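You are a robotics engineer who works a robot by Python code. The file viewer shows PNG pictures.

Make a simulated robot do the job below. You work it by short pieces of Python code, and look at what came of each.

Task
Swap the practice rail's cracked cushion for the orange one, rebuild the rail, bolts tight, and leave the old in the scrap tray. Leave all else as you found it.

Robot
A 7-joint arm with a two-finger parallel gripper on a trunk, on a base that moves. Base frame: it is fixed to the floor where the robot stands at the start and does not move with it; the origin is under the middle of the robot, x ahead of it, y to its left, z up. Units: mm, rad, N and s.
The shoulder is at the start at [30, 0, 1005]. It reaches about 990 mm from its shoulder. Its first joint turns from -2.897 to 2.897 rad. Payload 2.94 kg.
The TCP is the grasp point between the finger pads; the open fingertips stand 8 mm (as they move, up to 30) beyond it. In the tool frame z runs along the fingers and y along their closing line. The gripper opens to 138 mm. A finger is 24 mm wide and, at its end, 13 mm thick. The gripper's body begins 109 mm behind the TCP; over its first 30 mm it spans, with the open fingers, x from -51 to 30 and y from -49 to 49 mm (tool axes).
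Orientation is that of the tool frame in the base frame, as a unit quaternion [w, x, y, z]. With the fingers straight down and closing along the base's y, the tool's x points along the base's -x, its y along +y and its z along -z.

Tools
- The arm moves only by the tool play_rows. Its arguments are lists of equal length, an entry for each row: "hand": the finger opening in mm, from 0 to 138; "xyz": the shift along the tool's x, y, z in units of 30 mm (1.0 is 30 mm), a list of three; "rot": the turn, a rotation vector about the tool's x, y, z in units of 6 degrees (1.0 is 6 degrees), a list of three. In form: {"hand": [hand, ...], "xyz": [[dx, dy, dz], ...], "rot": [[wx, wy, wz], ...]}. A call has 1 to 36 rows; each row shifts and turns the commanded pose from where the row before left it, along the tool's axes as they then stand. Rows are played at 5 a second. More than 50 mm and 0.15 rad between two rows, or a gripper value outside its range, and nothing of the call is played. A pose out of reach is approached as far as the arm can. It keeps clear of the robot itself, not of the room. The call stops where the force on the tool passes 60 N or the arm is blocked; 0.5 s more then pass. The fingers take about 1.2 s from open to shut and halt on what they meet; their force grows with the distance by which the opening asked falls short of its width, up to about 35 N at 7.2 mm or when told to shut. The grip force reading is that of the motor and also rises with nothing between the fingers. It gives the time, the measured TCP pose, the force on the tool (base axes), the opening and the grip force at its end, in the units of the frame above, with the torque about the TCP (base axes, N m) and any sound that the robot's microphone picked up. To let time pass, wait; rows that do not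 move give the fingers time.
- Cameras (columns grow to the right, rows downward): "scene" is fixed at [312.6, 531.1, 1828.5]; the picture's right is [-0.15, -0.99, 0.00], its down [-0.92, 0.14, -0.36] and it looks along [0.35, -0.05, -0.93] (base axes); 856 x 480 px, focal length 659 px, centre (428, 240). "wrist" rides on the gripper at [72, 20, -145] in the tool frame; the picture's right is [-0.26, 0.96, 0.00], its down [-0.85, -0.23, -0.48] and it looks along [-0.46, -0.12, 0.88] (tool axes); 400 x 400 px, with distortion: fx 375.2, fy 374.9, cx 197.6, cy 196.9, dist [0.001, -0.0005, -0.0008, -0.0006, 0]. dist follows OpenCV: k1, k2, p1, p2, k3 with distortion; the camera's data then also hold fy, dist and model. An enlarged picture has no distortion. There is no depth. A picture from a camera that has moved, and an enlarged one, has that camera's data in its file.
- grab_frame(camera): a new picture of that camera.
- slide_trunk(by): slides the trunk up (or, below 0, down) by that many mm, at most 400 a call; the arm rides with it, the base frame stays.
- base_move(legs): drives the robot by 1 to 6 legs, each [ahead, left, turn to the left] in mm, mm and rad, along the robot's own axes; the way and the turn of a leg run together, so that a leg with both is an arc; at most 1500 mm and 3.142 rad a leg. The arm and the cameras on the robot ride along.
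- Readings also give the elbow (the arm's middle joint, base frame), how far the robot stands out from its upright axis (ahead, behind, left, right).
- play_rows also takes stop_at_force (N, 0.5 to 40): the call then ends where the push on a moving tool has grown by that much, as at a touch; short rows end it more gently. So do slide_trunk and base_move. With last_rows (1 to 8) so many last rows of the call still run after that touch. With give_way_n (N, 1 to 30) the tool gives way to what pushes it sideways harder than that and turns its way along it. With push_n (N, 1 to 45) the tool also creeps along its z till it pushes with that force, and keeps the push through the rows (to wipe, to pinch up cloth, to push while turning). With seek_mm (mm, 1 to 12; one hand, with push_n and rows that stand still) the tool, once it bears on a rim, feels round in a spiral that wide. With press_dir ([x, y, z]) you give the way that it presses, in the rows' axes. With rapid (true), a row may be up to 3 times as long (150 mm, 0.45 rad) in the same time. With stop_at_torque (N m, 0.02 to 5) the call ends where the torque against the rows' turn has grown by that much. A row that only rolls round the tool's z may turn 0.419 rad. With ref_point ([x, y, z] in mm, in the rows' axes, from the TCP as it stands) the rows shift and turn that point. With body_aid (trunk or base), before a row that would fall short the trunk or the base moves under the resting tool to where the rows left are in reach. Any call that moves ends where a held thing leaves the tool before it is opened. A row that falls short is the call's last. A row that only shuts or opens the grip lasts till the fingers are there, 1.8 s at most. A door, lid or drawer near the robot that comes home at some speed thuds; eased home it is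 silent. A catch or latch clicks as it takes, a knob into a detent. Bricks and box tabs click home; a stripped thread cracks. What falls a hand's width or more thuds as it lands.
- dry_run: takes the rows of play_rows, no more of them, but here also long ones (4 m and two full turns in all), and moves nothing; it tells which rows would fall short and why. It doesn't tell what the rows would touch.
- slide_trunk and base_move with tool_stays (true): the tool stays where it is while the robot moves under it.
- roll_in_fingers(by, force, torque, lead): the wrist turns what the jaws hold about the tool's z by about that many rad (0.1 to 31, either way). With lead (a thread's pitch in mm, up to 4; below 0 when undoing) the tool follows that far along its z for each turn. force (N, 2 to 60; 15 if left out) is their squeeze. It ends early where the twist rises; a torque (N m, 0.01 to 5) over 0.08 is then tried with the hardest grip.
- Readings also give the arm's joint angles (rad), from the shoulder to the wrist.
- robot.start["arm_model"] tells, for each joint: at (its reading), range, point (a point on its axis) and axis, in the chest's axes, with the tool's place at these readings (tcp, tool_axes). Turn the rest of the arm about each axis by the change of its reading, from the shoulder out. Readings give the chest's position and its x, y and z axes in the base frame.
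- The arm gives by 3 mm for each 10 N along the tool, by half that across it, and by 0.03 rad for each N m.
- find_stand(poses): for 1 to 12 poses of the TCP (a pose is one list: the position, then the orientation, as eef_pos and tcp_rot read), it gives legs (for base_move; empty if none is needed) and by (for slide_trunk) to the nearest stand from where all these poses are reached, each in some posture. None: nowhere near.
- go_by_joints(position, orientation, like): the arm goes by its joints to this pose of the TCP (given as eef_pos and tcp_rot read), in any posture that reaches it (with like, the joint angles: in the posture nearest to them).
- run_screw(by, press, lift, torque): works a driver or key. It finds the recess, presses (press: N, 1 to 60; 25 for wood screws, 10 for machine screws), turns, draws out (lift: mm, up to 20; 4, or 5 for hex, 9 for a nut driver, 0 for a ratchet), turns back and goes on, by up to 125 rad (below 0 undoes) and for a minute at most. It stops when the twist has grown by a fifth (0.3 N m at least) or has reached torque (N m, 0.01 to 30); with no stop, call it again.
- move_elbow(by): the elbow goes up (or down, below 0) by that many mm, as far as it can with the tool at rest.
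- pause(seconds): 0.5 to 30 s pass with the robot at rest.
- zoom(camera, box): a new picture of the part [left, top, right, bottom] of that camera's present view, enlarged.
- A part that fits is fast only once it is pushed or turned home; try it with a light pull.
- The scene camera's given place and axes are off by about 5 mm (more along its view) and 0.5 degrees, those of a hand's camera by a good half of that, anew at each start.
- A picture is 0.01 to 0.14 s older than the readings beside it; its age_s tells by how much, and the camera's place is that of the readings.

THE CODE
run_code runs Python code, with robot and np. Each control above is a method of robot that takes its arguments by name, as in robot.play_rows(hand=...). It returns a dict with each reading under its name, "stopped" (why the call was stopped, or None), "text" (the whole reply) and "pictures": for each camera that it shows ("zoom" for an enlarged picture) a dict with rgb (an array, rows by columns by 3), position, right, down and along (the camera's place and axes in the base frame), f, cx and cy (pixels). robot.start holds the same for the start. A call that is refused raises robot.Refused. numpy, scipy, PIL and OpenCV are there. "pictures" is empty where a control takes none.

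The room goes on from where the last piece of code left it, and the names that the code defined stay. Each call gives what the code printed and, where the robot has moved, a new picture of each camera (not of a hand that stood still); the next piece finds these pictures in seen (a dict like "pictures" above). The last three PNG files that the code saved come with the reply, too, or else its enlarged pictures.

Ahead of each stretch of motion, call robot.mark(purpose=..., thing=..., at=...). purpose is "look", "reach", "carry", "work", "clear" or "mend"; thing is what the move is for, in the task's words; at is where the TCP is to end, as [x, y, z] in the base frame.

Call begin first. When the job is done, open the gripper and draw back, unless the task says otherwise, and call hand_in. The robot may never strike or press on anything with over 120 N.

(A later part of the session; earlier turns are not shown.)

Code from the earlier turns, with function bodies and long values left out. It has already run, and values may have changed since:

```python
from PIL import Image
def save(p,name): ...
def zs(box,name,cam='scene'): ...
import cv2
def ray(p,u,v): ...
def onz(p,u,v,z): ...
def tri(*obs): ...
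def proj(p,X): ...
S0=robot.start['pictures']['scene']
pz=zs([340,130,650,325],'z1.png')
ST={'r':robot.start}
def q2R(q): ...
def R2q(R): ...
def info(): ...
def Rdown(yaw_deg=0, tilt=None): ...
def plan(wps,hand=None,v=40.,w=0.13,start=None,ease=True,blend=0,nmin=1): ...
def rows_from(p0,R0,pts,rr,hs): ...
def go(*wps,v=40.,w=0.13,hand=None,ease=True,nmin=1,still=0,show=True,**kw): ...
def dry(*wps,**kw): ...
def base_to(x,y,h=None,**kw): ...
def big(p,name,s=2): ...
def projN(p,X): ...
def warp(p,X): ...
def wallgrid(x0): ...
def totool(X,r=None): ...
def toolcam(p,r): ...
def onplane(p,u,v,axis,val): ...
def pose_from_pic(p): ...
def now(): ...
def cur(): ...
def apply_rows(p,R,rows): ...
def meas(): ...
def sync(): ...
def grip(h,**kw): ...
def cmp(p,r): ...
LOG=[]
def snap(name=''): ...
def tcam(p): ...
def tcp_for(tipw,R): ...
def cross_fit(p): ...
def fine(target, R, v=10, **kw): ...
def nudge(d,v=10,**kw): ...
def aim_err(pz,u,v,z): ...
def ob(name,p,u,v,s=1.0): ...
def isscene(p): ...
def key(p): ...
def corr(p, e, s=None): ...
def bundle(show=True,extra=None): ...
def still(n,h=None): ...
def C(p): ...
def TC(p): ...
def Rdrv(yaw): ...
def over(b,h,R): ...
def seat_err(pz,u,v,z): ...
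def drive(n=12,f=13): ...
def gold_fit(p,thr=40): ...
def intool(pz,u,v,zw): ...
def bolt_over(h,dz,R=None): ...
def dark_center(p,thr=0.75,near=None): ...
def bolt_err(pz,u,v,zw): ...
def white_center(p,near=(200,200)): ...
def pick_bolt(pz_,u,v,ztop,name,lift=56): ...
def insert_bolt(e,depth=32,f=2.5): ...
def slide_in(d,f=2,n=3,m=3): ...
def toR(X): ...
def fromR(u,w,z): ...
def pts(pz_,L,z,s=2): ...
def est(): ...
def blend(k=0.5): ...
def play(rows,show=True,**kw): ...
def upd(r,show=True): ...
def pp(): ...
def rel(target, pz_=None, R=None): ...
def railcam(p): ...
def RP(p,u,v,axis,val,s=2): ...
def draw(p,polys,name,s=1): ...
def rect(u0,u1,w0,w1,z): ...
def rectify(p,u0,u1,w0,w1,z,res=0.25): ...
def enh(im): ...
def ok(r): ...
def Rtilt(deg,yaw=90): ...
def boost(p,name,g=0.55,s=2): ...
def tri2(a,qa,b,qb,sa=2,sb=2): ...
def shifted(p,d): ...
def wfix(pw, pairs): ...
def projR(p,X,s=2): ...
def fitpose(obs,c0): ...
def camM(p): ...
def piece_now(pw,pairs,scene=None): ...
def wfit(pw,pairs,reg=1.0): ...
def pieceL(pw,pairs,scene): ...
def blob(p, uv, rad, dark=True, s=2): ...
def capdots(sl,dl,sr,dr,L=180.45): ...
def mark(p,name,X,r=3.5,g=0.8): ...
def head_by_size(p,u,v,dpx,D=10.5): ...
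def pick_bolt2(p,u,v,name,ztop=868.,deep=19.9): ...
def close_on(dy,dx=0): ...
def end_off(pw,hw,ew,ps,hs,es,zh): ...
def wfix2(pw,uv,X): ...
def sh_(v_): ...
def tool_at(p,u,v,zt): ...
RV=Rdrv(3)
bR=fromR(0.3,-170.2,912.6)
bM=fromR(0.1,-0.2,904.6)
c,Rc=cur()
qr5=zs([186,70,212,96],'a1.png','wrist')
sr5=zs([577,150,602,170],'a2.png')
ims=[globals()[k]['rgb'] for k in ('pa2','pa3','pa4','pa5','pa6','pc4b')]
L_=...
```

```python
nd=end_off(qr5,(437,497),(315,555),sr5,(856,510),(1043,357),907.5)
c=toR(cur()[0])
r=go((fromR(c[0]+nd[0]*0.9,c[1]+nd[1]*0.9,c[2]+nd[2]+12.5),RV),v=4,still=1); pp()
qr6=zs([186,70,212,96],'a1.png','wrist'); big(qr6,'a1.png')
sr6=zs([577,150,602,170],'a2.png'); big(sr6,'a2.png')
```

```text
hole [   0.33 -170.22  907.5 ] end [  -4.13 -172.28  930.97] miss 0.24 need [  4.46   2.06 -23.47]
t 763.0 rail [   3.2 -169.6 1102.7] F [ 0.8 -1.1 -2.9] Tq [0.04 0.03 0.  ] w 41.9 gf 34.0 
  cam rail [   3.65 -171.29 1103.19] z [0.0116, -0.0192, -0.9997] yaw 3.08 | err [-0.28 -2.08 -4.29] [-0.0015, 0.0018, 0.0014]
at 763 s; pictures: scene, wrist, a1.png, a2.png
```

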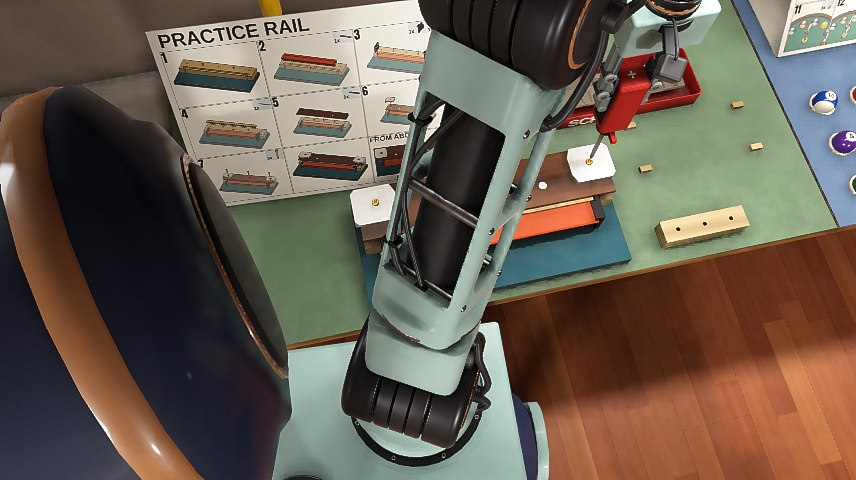

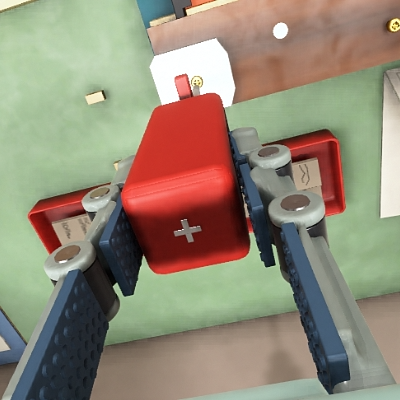

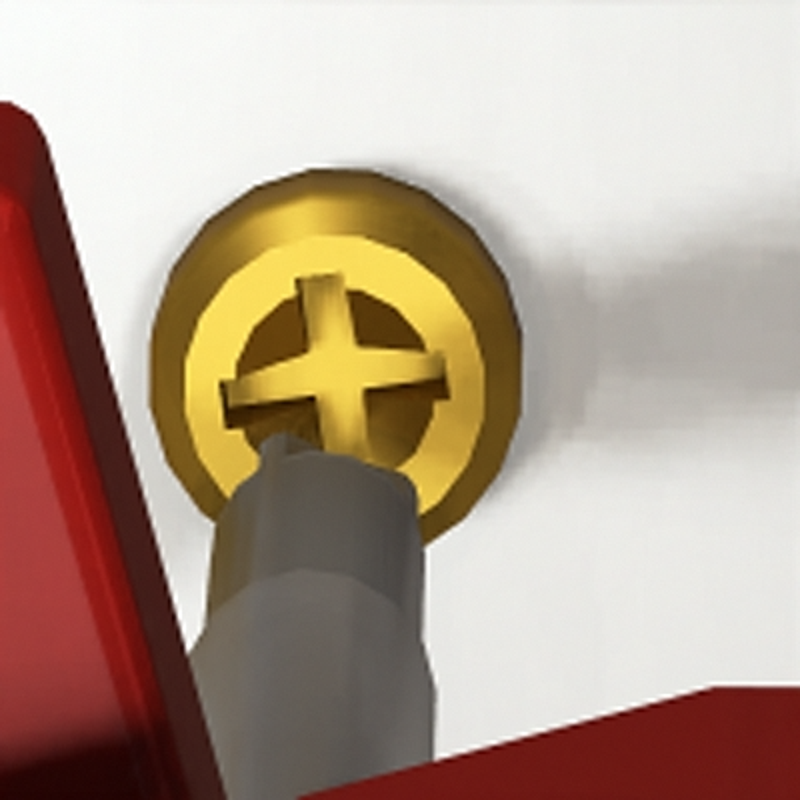

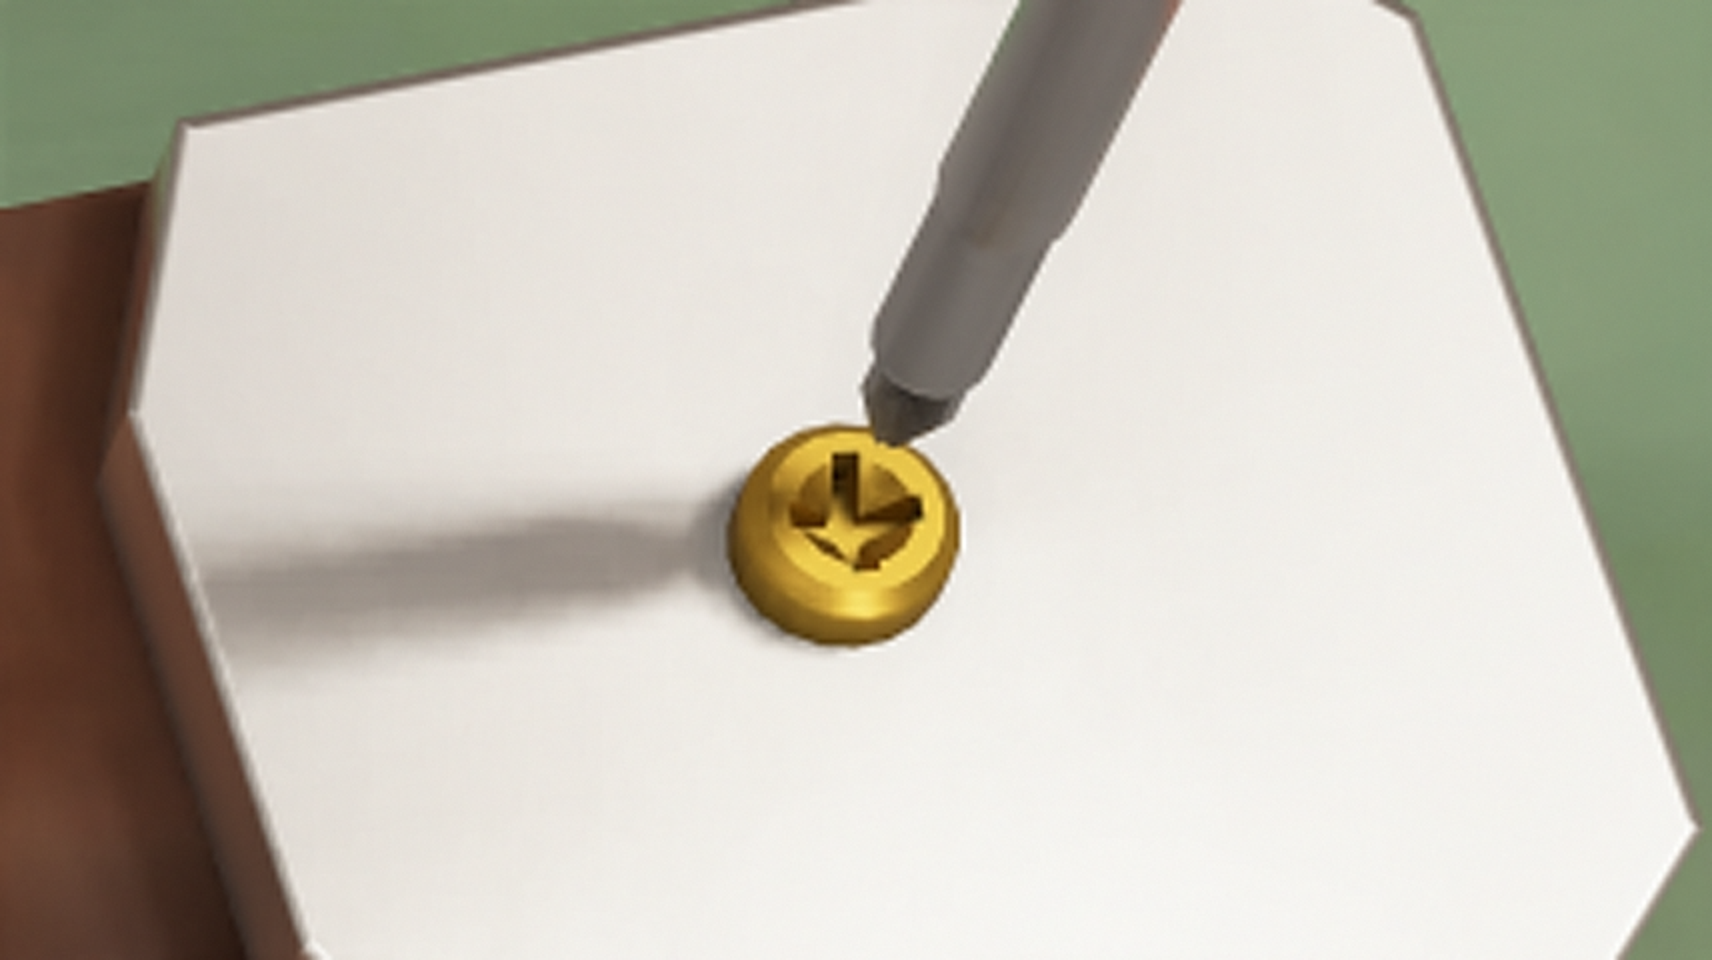

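```python
nd=end_off(qr6,(335,387),(315,555),sr6,(856,510),(931,352),907.5)
print(toR(cur()[0]),toR(now()[0]))
```

```text
hole [   0.33 -170.22  907.5 ] end [   1.69 -170.96  921.22] miss 0.19 need [ -1.36   0.74 -13.72]
[   4.06 -169.24 1107.48] [   3.65 -171.29 1103.19]
at 763 s; pictures: none, as the robot has not moved
```

```python
r=upd(robot.run_screw(by=20,press=18,lift=8)); print(r['text'])
ST['cmd']=est(); pp()
qr7=zs([186,70,212,96],'a1.png','wrist'); big(qr7,'a1.png')
sr7=zs([577,150,602,170],'a2.png'); big(sr7,'a2.png')
```

```text
t 798.2 rail [   0.3 -165.  1092.1] F [-0.4  0.8 -3.4] Tq [-0.02 -0.02  0.02] w 41.9 gf 33.7 turned: 0.0 | stopped: it turns freely and follows no thread
time: 798.2
eef_pos: [745.0, 205.4, 1092.1]
tcp_rot: [0.022, -0.027, 0.999, -0.02]
force: [-0.4, 0.8, -3.4]
wrist_torque: [-0.02, -0.02, 0.02]
width: 41.9
gripper_force: 33.7
joint angles: [0.464, 0.356, -0.335, 1.909, 0.161, 0.841, -0.946]
elbow: [537.9, 442.5, 1557.1]
trunk travel left (down, up): [-449.0, 4.0]
robot x, y, heading: [377.5, 521.6, -0.007]
stands out: [417.0, 283.0, 283.0, 358.0]
chest position: [378.6, 521.2, 1229.8]
chest axes: [[1.0, -0.0099, -0.0001], [0.0099, 1.0, 0.0001], [0.0001, -0.0001, 1.0]]
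stops so far: 1
turned: 0.0
stopped: it turns freely and follows no thread
  cam rail [  -2.48 -165.34 1092.52] z [0.0461, -0.0378, -0.9982] yaw 3.00 | err [-1.37 -0.27  0.21] [0.0005, -0.0005, -0.0003]
at 798 s; pictures: scene, wrist, a1.png, a2.png
```

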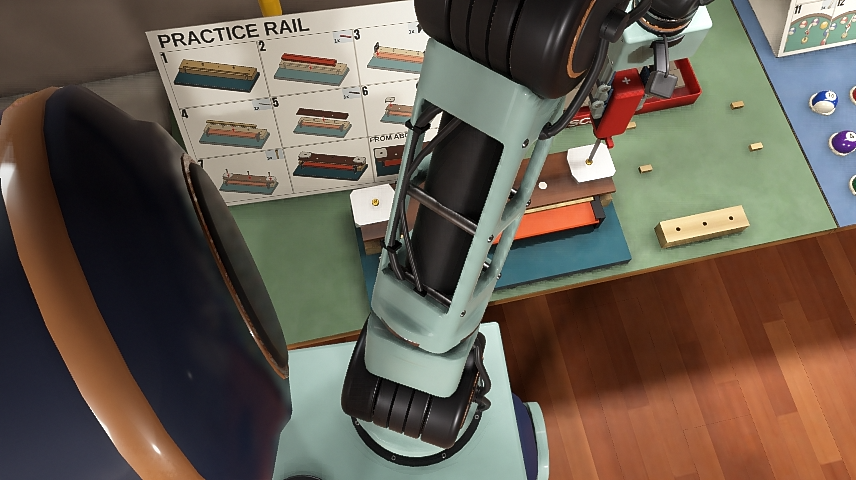

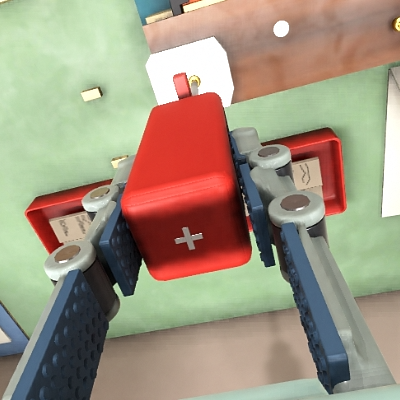

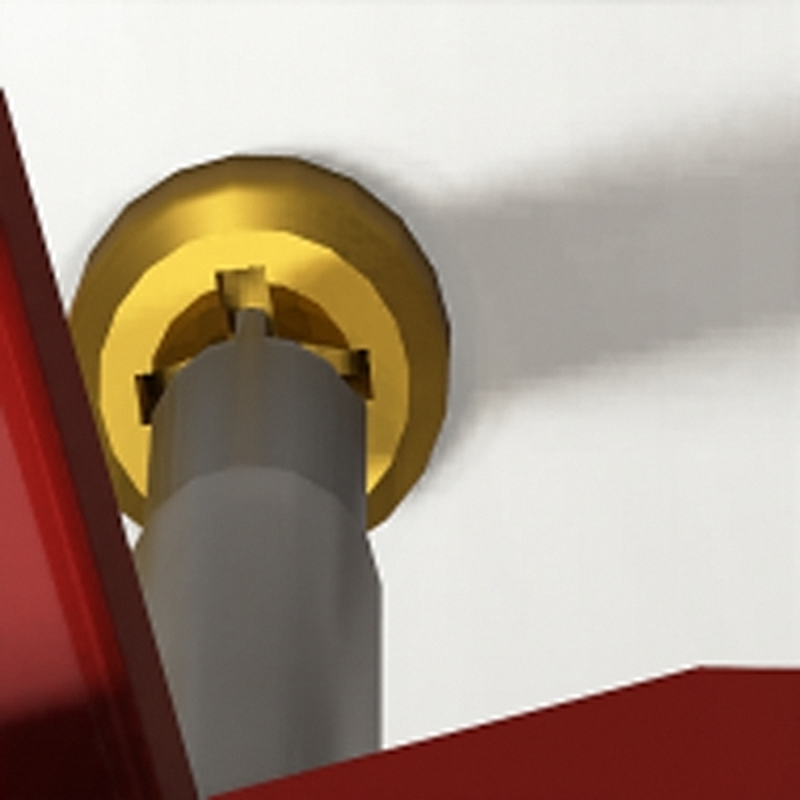

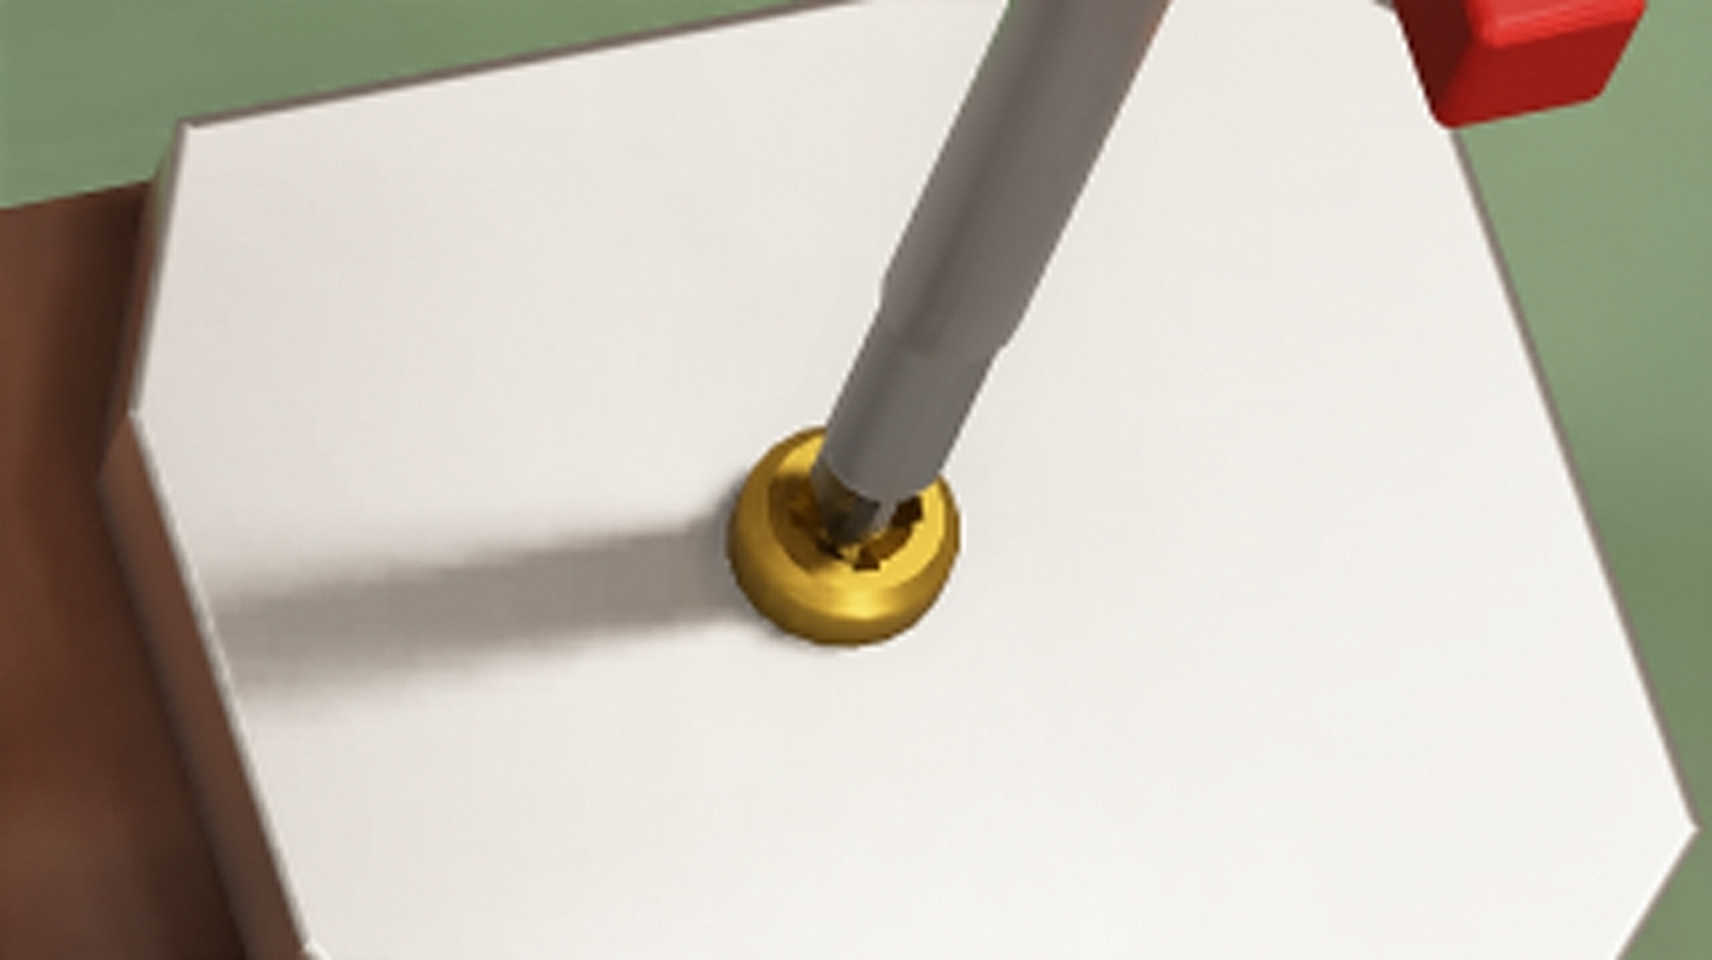

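```python
def crop_scene(p,cx,cy,half=7,out=560):
    s=p['f']/S0['f']
    M=np.array([[2*half*s/out,0,p['cx']+(cx-half-428)*s],[0,2*half*s/out,p['cy']+(cy-half-240)*s]])
    return cv2.warpAffine(p['rgb'],M,(out,out),flags=cv2.INTER_CUBIC|cv2.WARP_INVERSE_MAP)
cand=[]
for k,v_ in list(globals().items()):
    if isinstance(v_,dict) and 'rgb' in v_ and v_['rgb'].shape[1]==856 and v_['f']>1000:
        s_=v_['f']/S0['f']; u_=v_['cx']+(589.3-428)*s_; w__=v_['cy']+(161.3-240)*s_
        if 0<u_<856 and 0<w__<480: cand.append(k)
print(cand)
ks=[k for k in cand if k in ('ps','pz','pb','sd','sh','s1','s2','tc')]+['sr6']
ims=[crop_scene(globals()[k],589.3,161.3) for k in ks]; print(ks)
while len(ims)%3: ims.append(np.zeros_like(ims[0]))
Image.fromarray(np.vstack([np.hstack(ims[i:i+3]) for i in range(0,len(ims),3)])).save('a1.png')
```

```text
['pz', 'sh', 's1', 's2', 'sR', 'sq0', 'sq', 'so', 'sy', 's', 'so1', 'p_', 'sz4', 'sc5r', 'sc6r', 'sc7r', 'sk4', 'sk6', 'sk7', 'sb2', 'sb8', 'sr1', 'sr2', 'sr3', 'sr4', 'sr5', 'sr6', 'sr7']
['pz', 'sh', 's1', 's2', 'sr6']
at 798 s; pictures: a1.png
```

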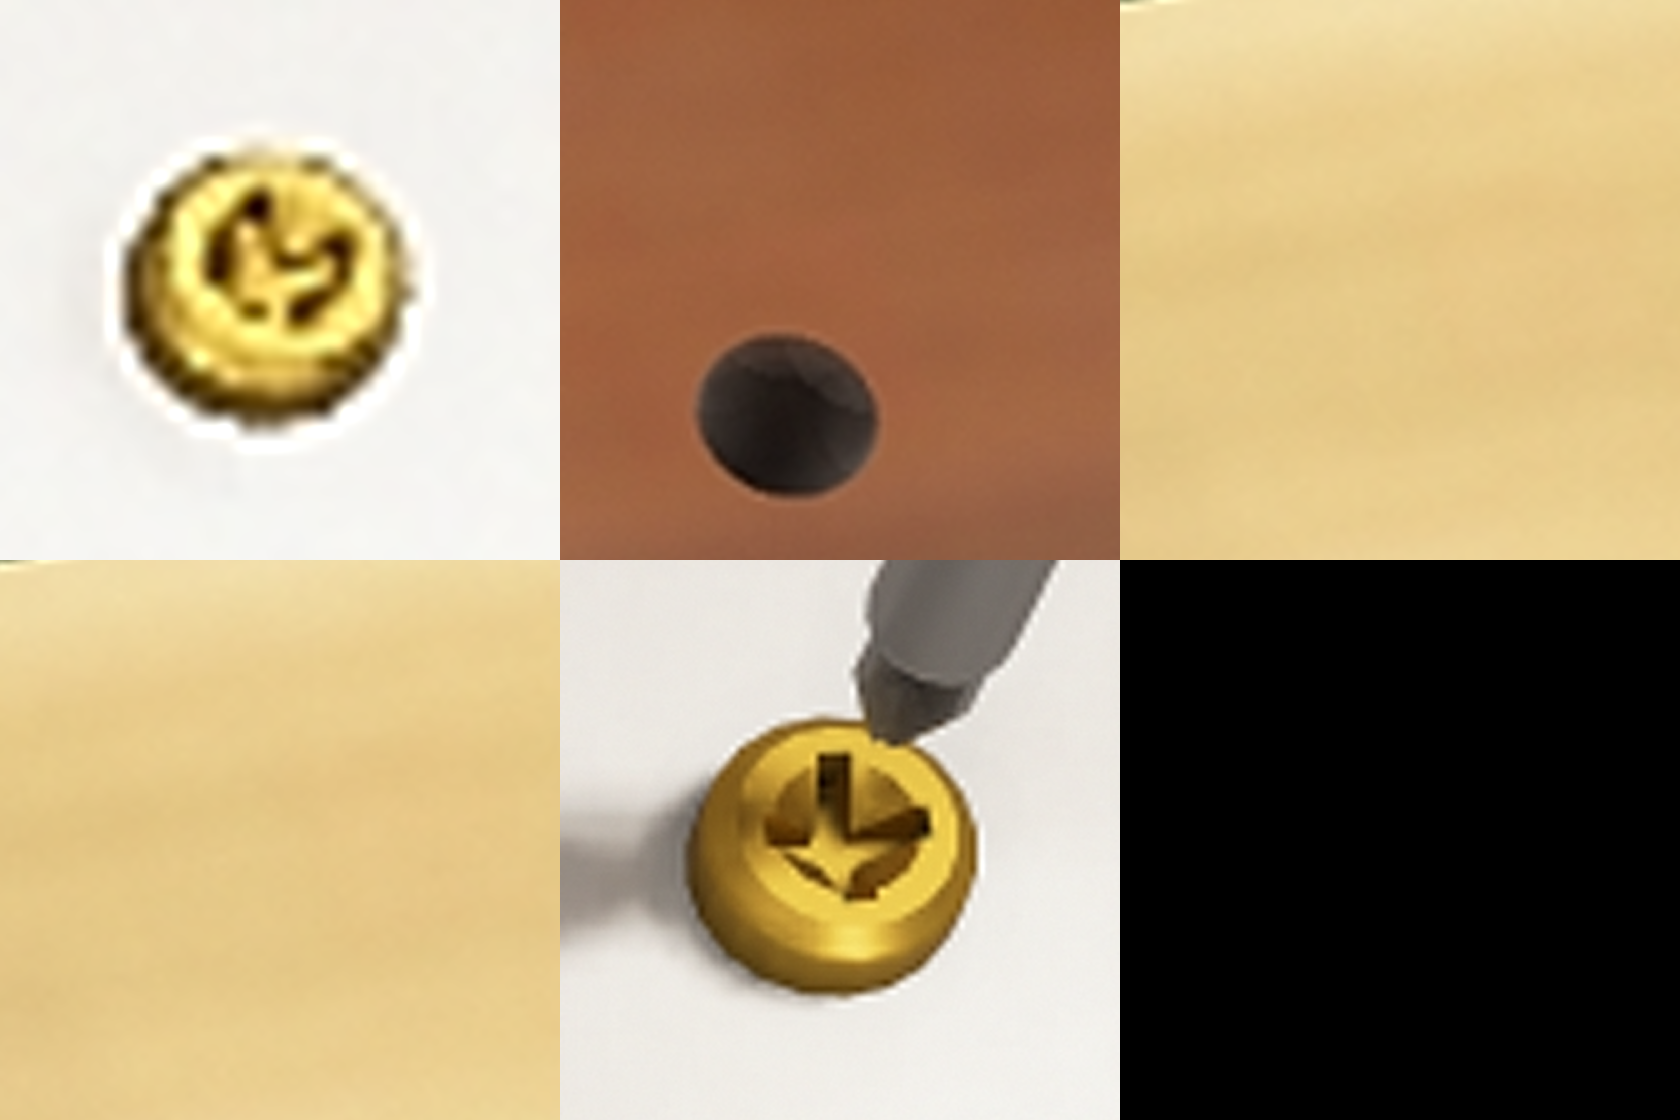

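```python
SEAT=intool(qr7,255/2,385/2,907.2); g=robot.grab_frame(camera='wrist')['pictures']['wrist']
TOP=tool_at(g,188.7*2,238.2*2,SEAT[2]-219.35); AX=(SEAT-TOP)/np.linalg.norm(SEAT-TOP); print(SEAT,TOP,AX.round(4).tolist())
RV=Rdrv(3); print(sh_(RV),sh_(cur()))
robot.mark(purpose="work",thing="middle bolt",at=[float(x) for x in over(bM,0,RV)])
c,Rc=cur()
r=go((c+[0,0,16],Rc),(over(bR,22,RV)+[-3,30,0],RV),(over(bM,24,RV)+[0,-25,0],RV),(over(bM,13,RV),RV),v=25,still=1); pp()
qm1=zs([186,70,212,96],'a1.png','wrist'); big(qm1,'a1.png')
sm1=zs([471,170,496,190],'a2.png'); big(sm1,'a2.png')
print(pz['f'],pz['cx'],pz['cy'])
```

```text
[  7.19   2.46 185.24] [ -2.08   0.23 -34.11] [0.0422, 0.0102, 0.9991]
[-0.52, -2.43, 3.0] [[743.63, 205.13, 1092.31], [-2.26, -2.55, 3.07]]
t 800.6 rail [  -0.4   -1.6 1103.4] F [ 0.2  0.9 -3.2] Tq [0.02 0.01 0.  ] w 41.9 gf 34.1 
  cam rail [  -0.66   -1.9  1102.55] z [0.0398, -0.0023, -0.9992] yaw 3.01 | err [-0.04 -1.14 -0.44] [0.0056, 0.0029, 0.0003]
1623.1 263.1 270.8
at 801 s; pictures: scene, wrist, a1.png, a2.png
```

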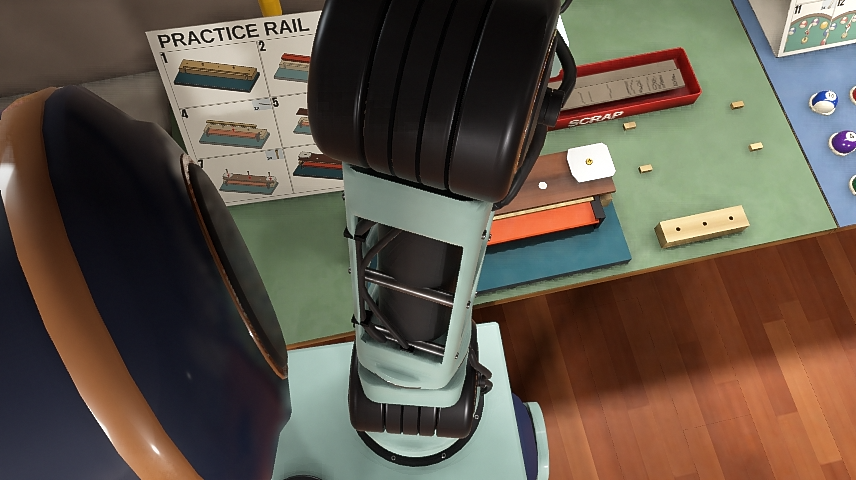

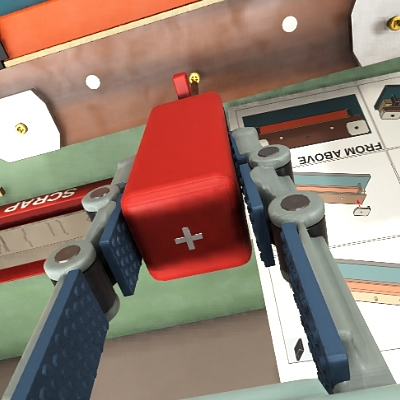

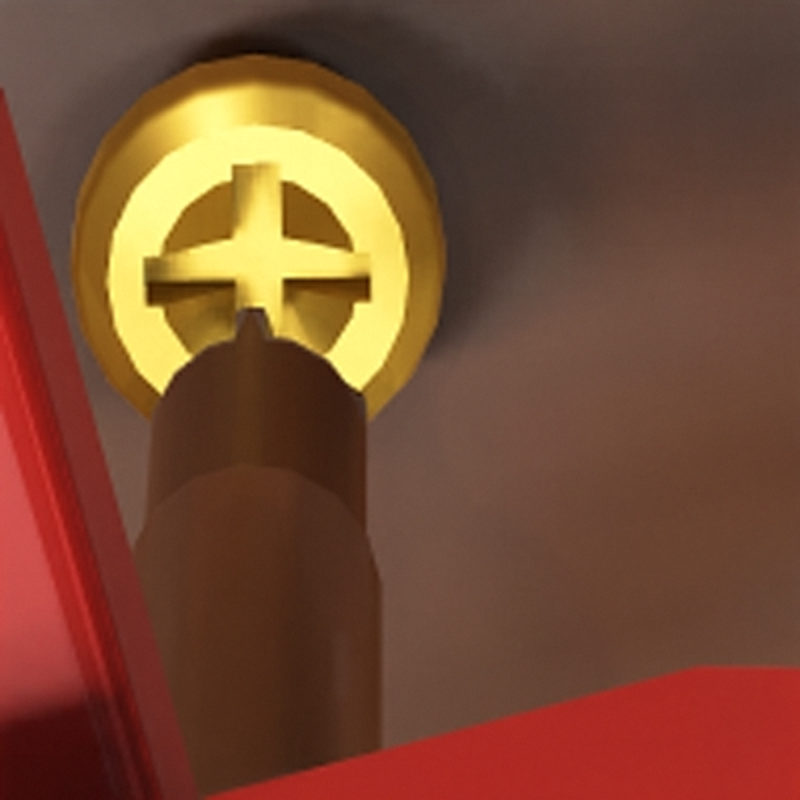

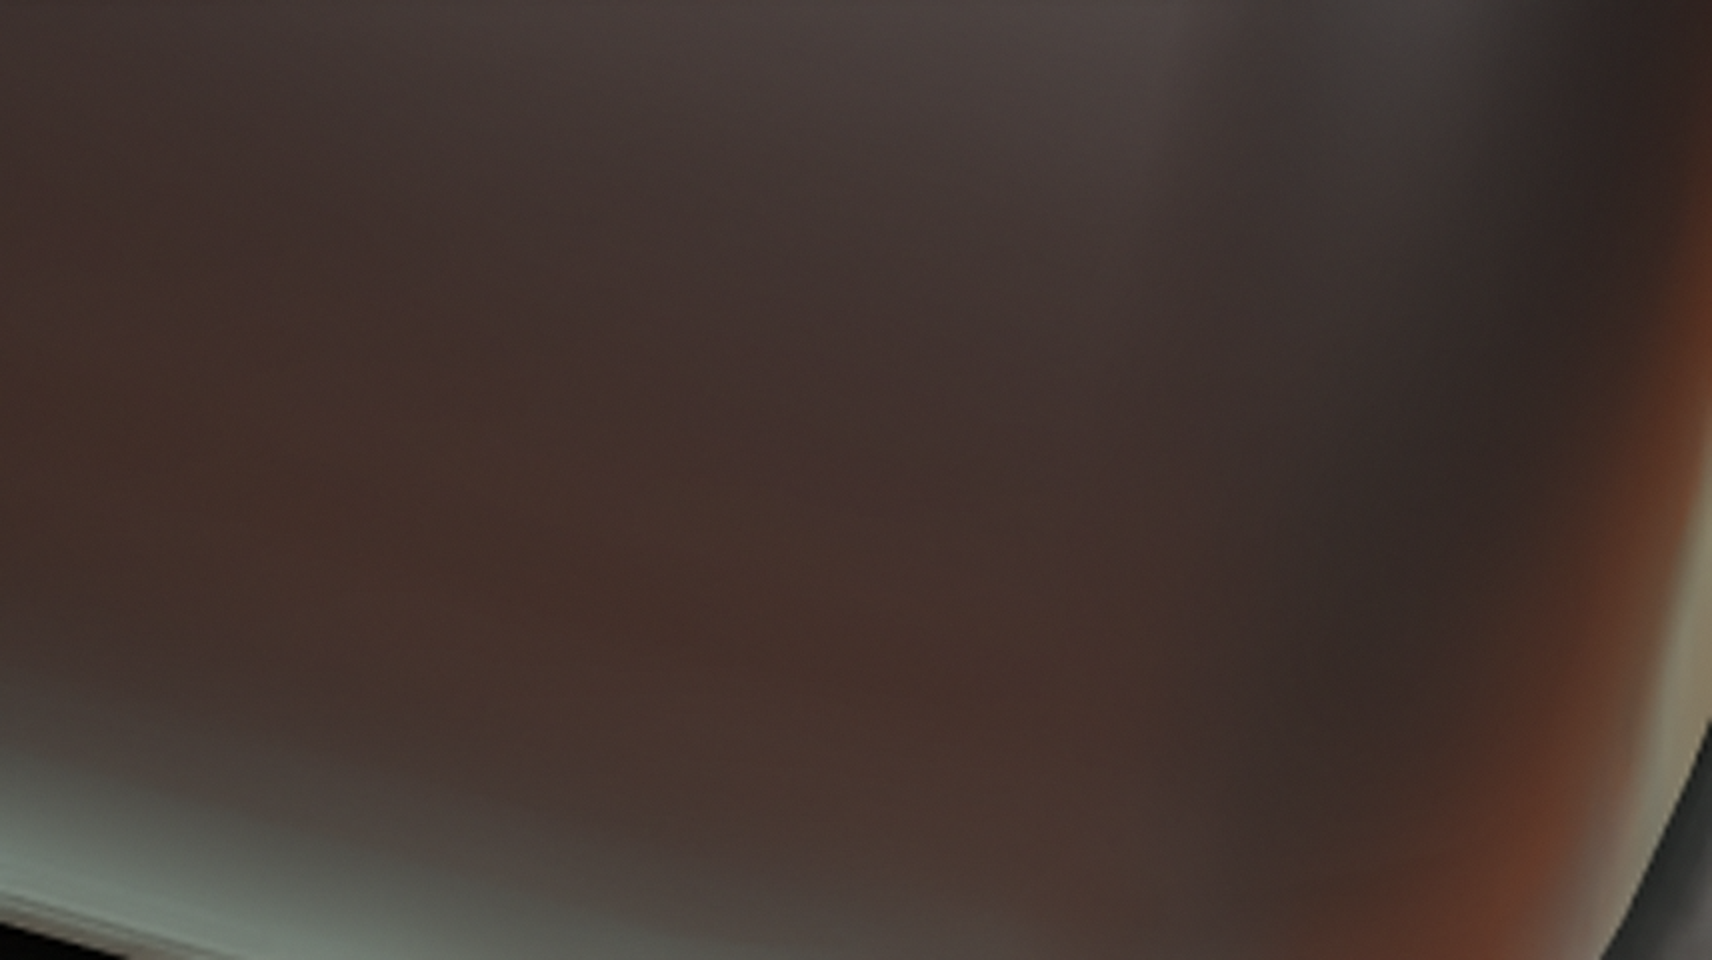

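```python
e_,b_=seat_err(qm1,258/2,278/2,904.3); print('seat err base',e_,toR(b_))
pzn=zs([340,130,650,325],'tmp.png'); print(pzn['f'],pzn['cx'],pzn['cy'])
A_=crop_scene(pz,589.3,161.3); B_=crop_scene(pzn,589.3,161.3)
def goldc(im):
    f_=im.astype(float); m=np.clip((f_[...,0]-f_[...,2])/(f_[...,0]+1)-0.25,0,0.25); yy,xx=np.mgrid[:m.shape[0],:m.shape[1]]; return (xx*m).sum()/m.sum(),(yy*m).sum()/m.sum(),m.sum()
print(goldc(A_),goldc(B_))
Image.fromarray(np.hstack([A_,B_])).save('a1.png')
```

```text
seat err base [  0.09  -0.   -12.86] [ -0.39  -0.28 904.3 ]
1623.1 263.1 270.8
(np.float64(264.39337293084907), np.float64(288.85757337305984), np.float64(13871.653783811558)) (np.float64(264.5367267363845), np.float64(288.7519533438023), np.float64(13868.011520437838))
at 801 s; pictures: tmp.png, a1.png
```

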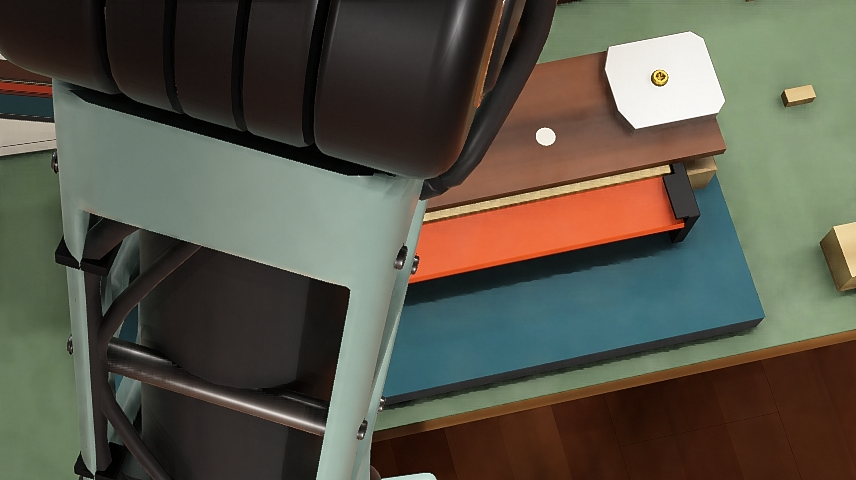

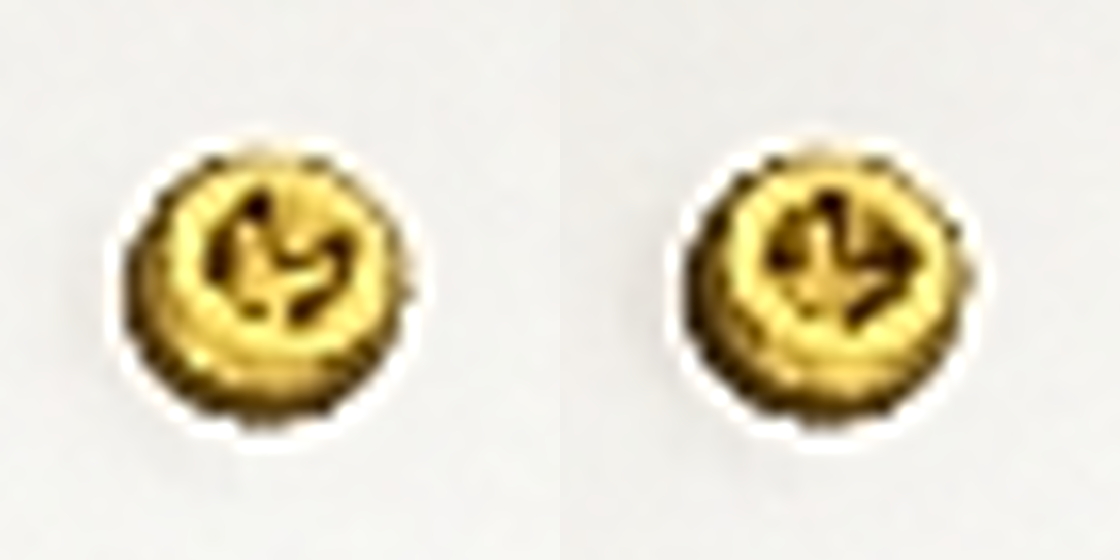

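```python
c,Rc=cur()
r=go((c+[0,0,-7],Rc),(c+[0,0,-18],Rc),v=2.5,ease=False,stop_at_force=4); pp()
qm2=zs([186,70,212,96],'a1.png','wrist'); big(qm2,'a1.png')
print(toR(now()[0]+now()[1].apply(SEAT)))
```

```text
t 803.1 rail [   0.4   -2.5 1088. ] F [-0.3  0.1 -2.2] Tq [ 0.05 -0.04  0.01] w 41.9 gf 34.2 stopped in row 8: the force on the tool changed by as much as was asked
  cam rail [  -0.67   -1.45 1087.97] z [0.0403, -0.0017, -0.9992] yaw 2.97 | err [-0.09 -0.69 -0.02] [0.0063, 0.0024, -0.0003]
[ -0.41   0.3  902.59]
at 803 s; pictures: scene, wrist, a1.png
```

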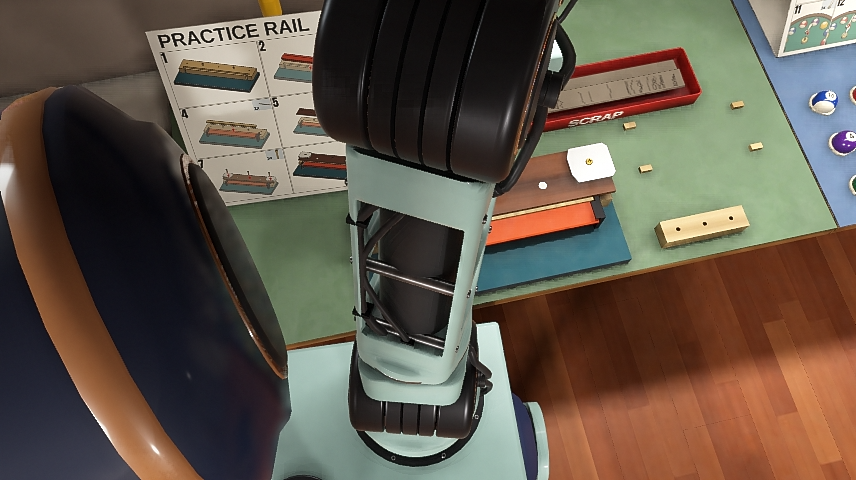

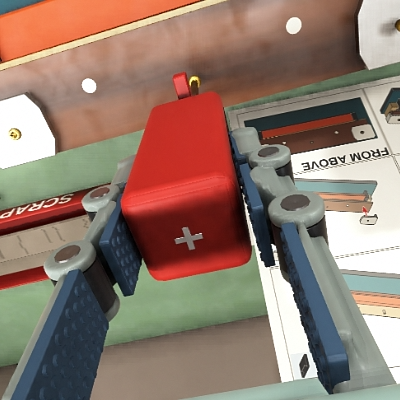

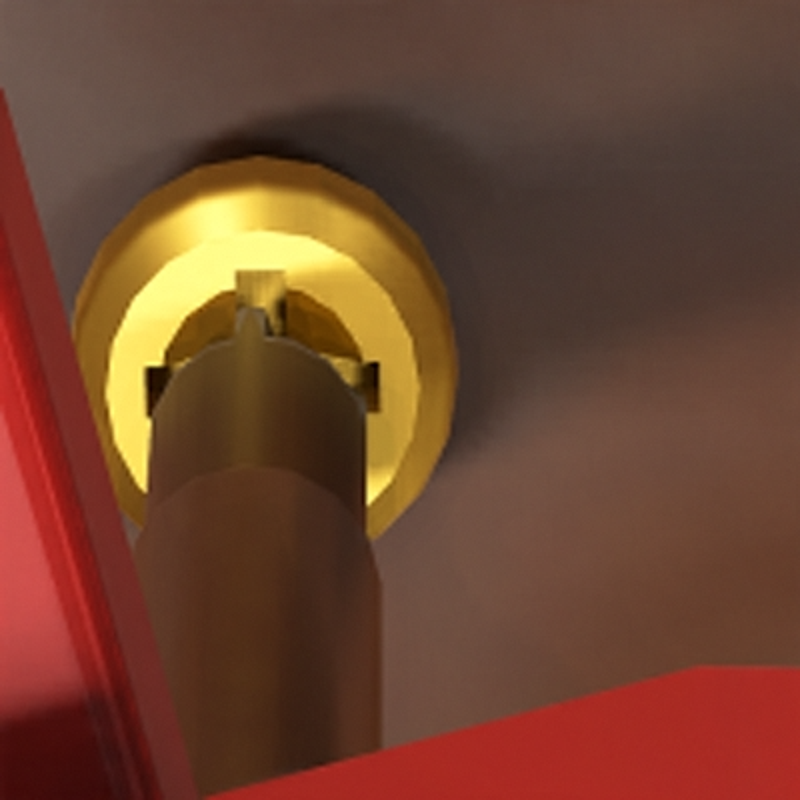

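```python
c0_=cur()
r=play(still(24),push_n=13.5); m_=np.array(r['eef_pos'])
c,Rc=cur()
r=go((c+[0,0,21],Rc),v=10,ease=False); pp()
qm3=zs([182,64,212,94],'a1.png','wrist'); big(qm3,'a1.png')
qm3b=zs([150,30,250,130],'a2.png','wrist'); big(qm3b,'a2.png')
print(toR(m_),sh_(c0_),sh_(cur()))
```

```text
t 808.0 rail [   1.1   -2.3 1083.4] F [ 0.2 -0.2  9. ] Tq [0.14 0.05 0.09] w 41.9 gf 34.2 mean force: [-0.72, 0.72, 8.92]
t 809.2 rail [  -1.4   -3.1 1099.9] F [ 0.2 -0.4 -3.4] Tq [ 0.    0.01 -0.02] w 41.9 gf 34.5 
  cam rail [  -2.     -3.24 1098.69] z [0.0381, -0.0008, -0.9993] yaw 2.98 | err [-1.49 -2.52 -5.75] [0.0071, 0.0046, -0.0002]
[   1.05   -2.27 1083.4 ] [[733.31, 369.2, 1087.98], [-0.52, -2.43, 3.0]] [[733.5, 369.16, 1104.44], [-0.52, -2.43, 3.0]]
at 809 s; pictures: scene, wrist, a1.png, a2.png
```

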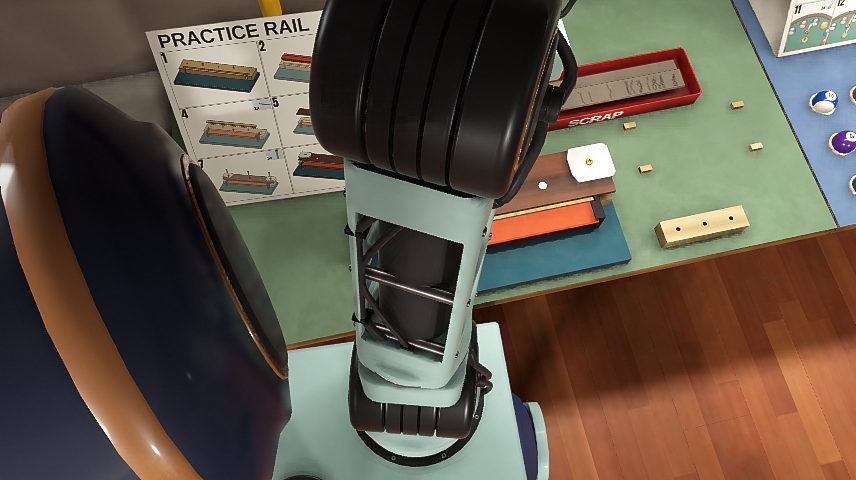

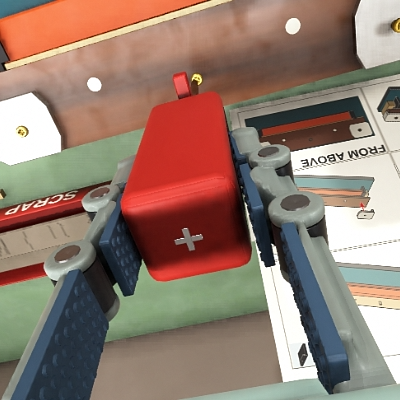

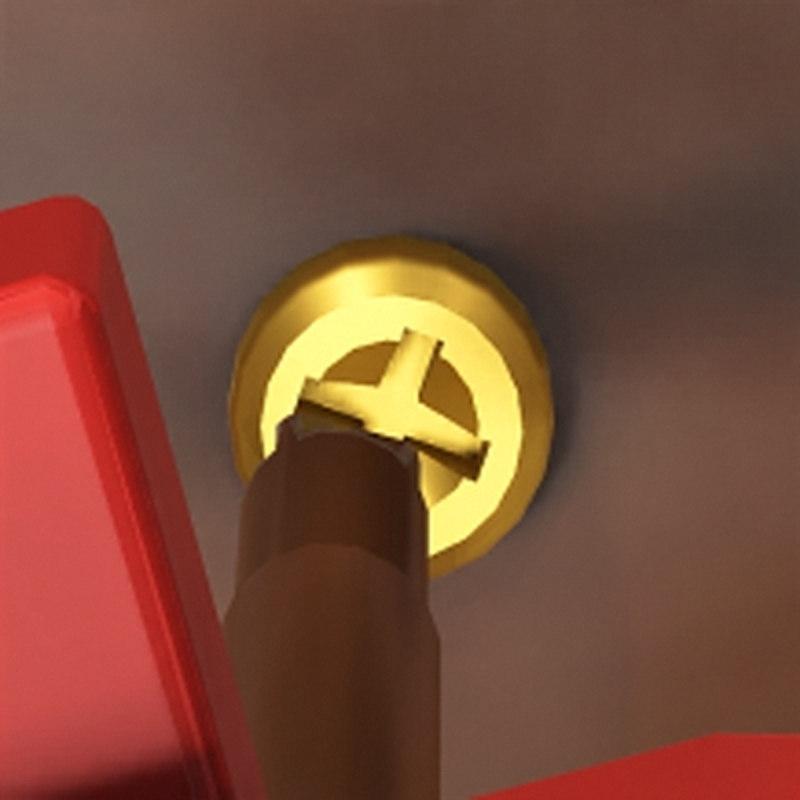

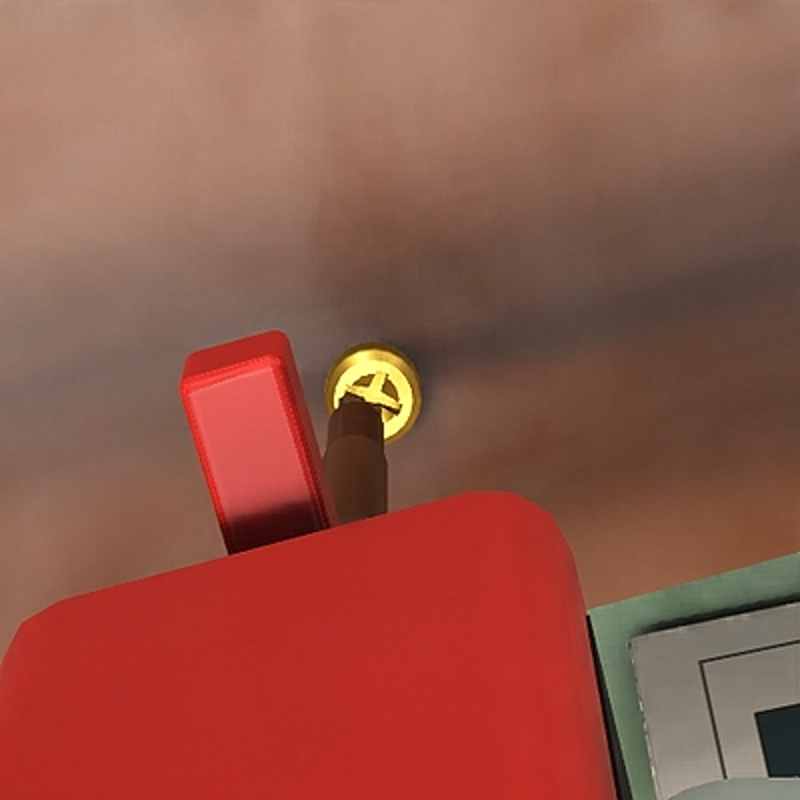

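```python
for k in ('pcm','pm2','pe1m','pd1L'):
    p_=globals()[k]
    print(k,type(p_), (p_['f'],p_['rgb'].shape,sh_(pose_from_pic(p_))) if isinstance(p_,dict) else p_)
ims=[cv2.resize(globals()[k]['rgb'],(560,560),interpolation=cv2.INTER_CUBIC) for k in ('pcm','pm2','pe1m') if isinstance(globals()[k],dict)]
row2=[crop_scene(pz,483.6,184.3),crop_scene(pz,376,203.5),crop_scene(pz,589.3,161.3)]
while len(ims)<3: ims.append(np.zeros((560,560,3),np.uint8))
Image.fromarray(np.vstack([np.hstack(ims),np.hstack(row2)])).save('a1.png')
big(pz,'a2.png')
```

```text
pcm <class 'dict'> (2498.5, (400, 400, 3), [[733.54, 202.63, 1122.78], [-0.15, -0.11, 3.01]])
pm2 <class 'dict'> (2501.9, (400, 400, 3), [[722.72, 533.78, 1115.5], [-0.24, 0.22, 3.34]])
pe1m <class 'dict'> (2498.5, (400, 400, 3), [[719.68, 537.83, 1108.5], [0.05, 0.55, 2.72]])
pd1L <class 'dict'> (2498.5, (400, 400, 3), [[733.73, 369.25, 1099.23], [-0.18, 0.68, 36.17]])
at 809 s; pictures: a1.png, a2.png
```

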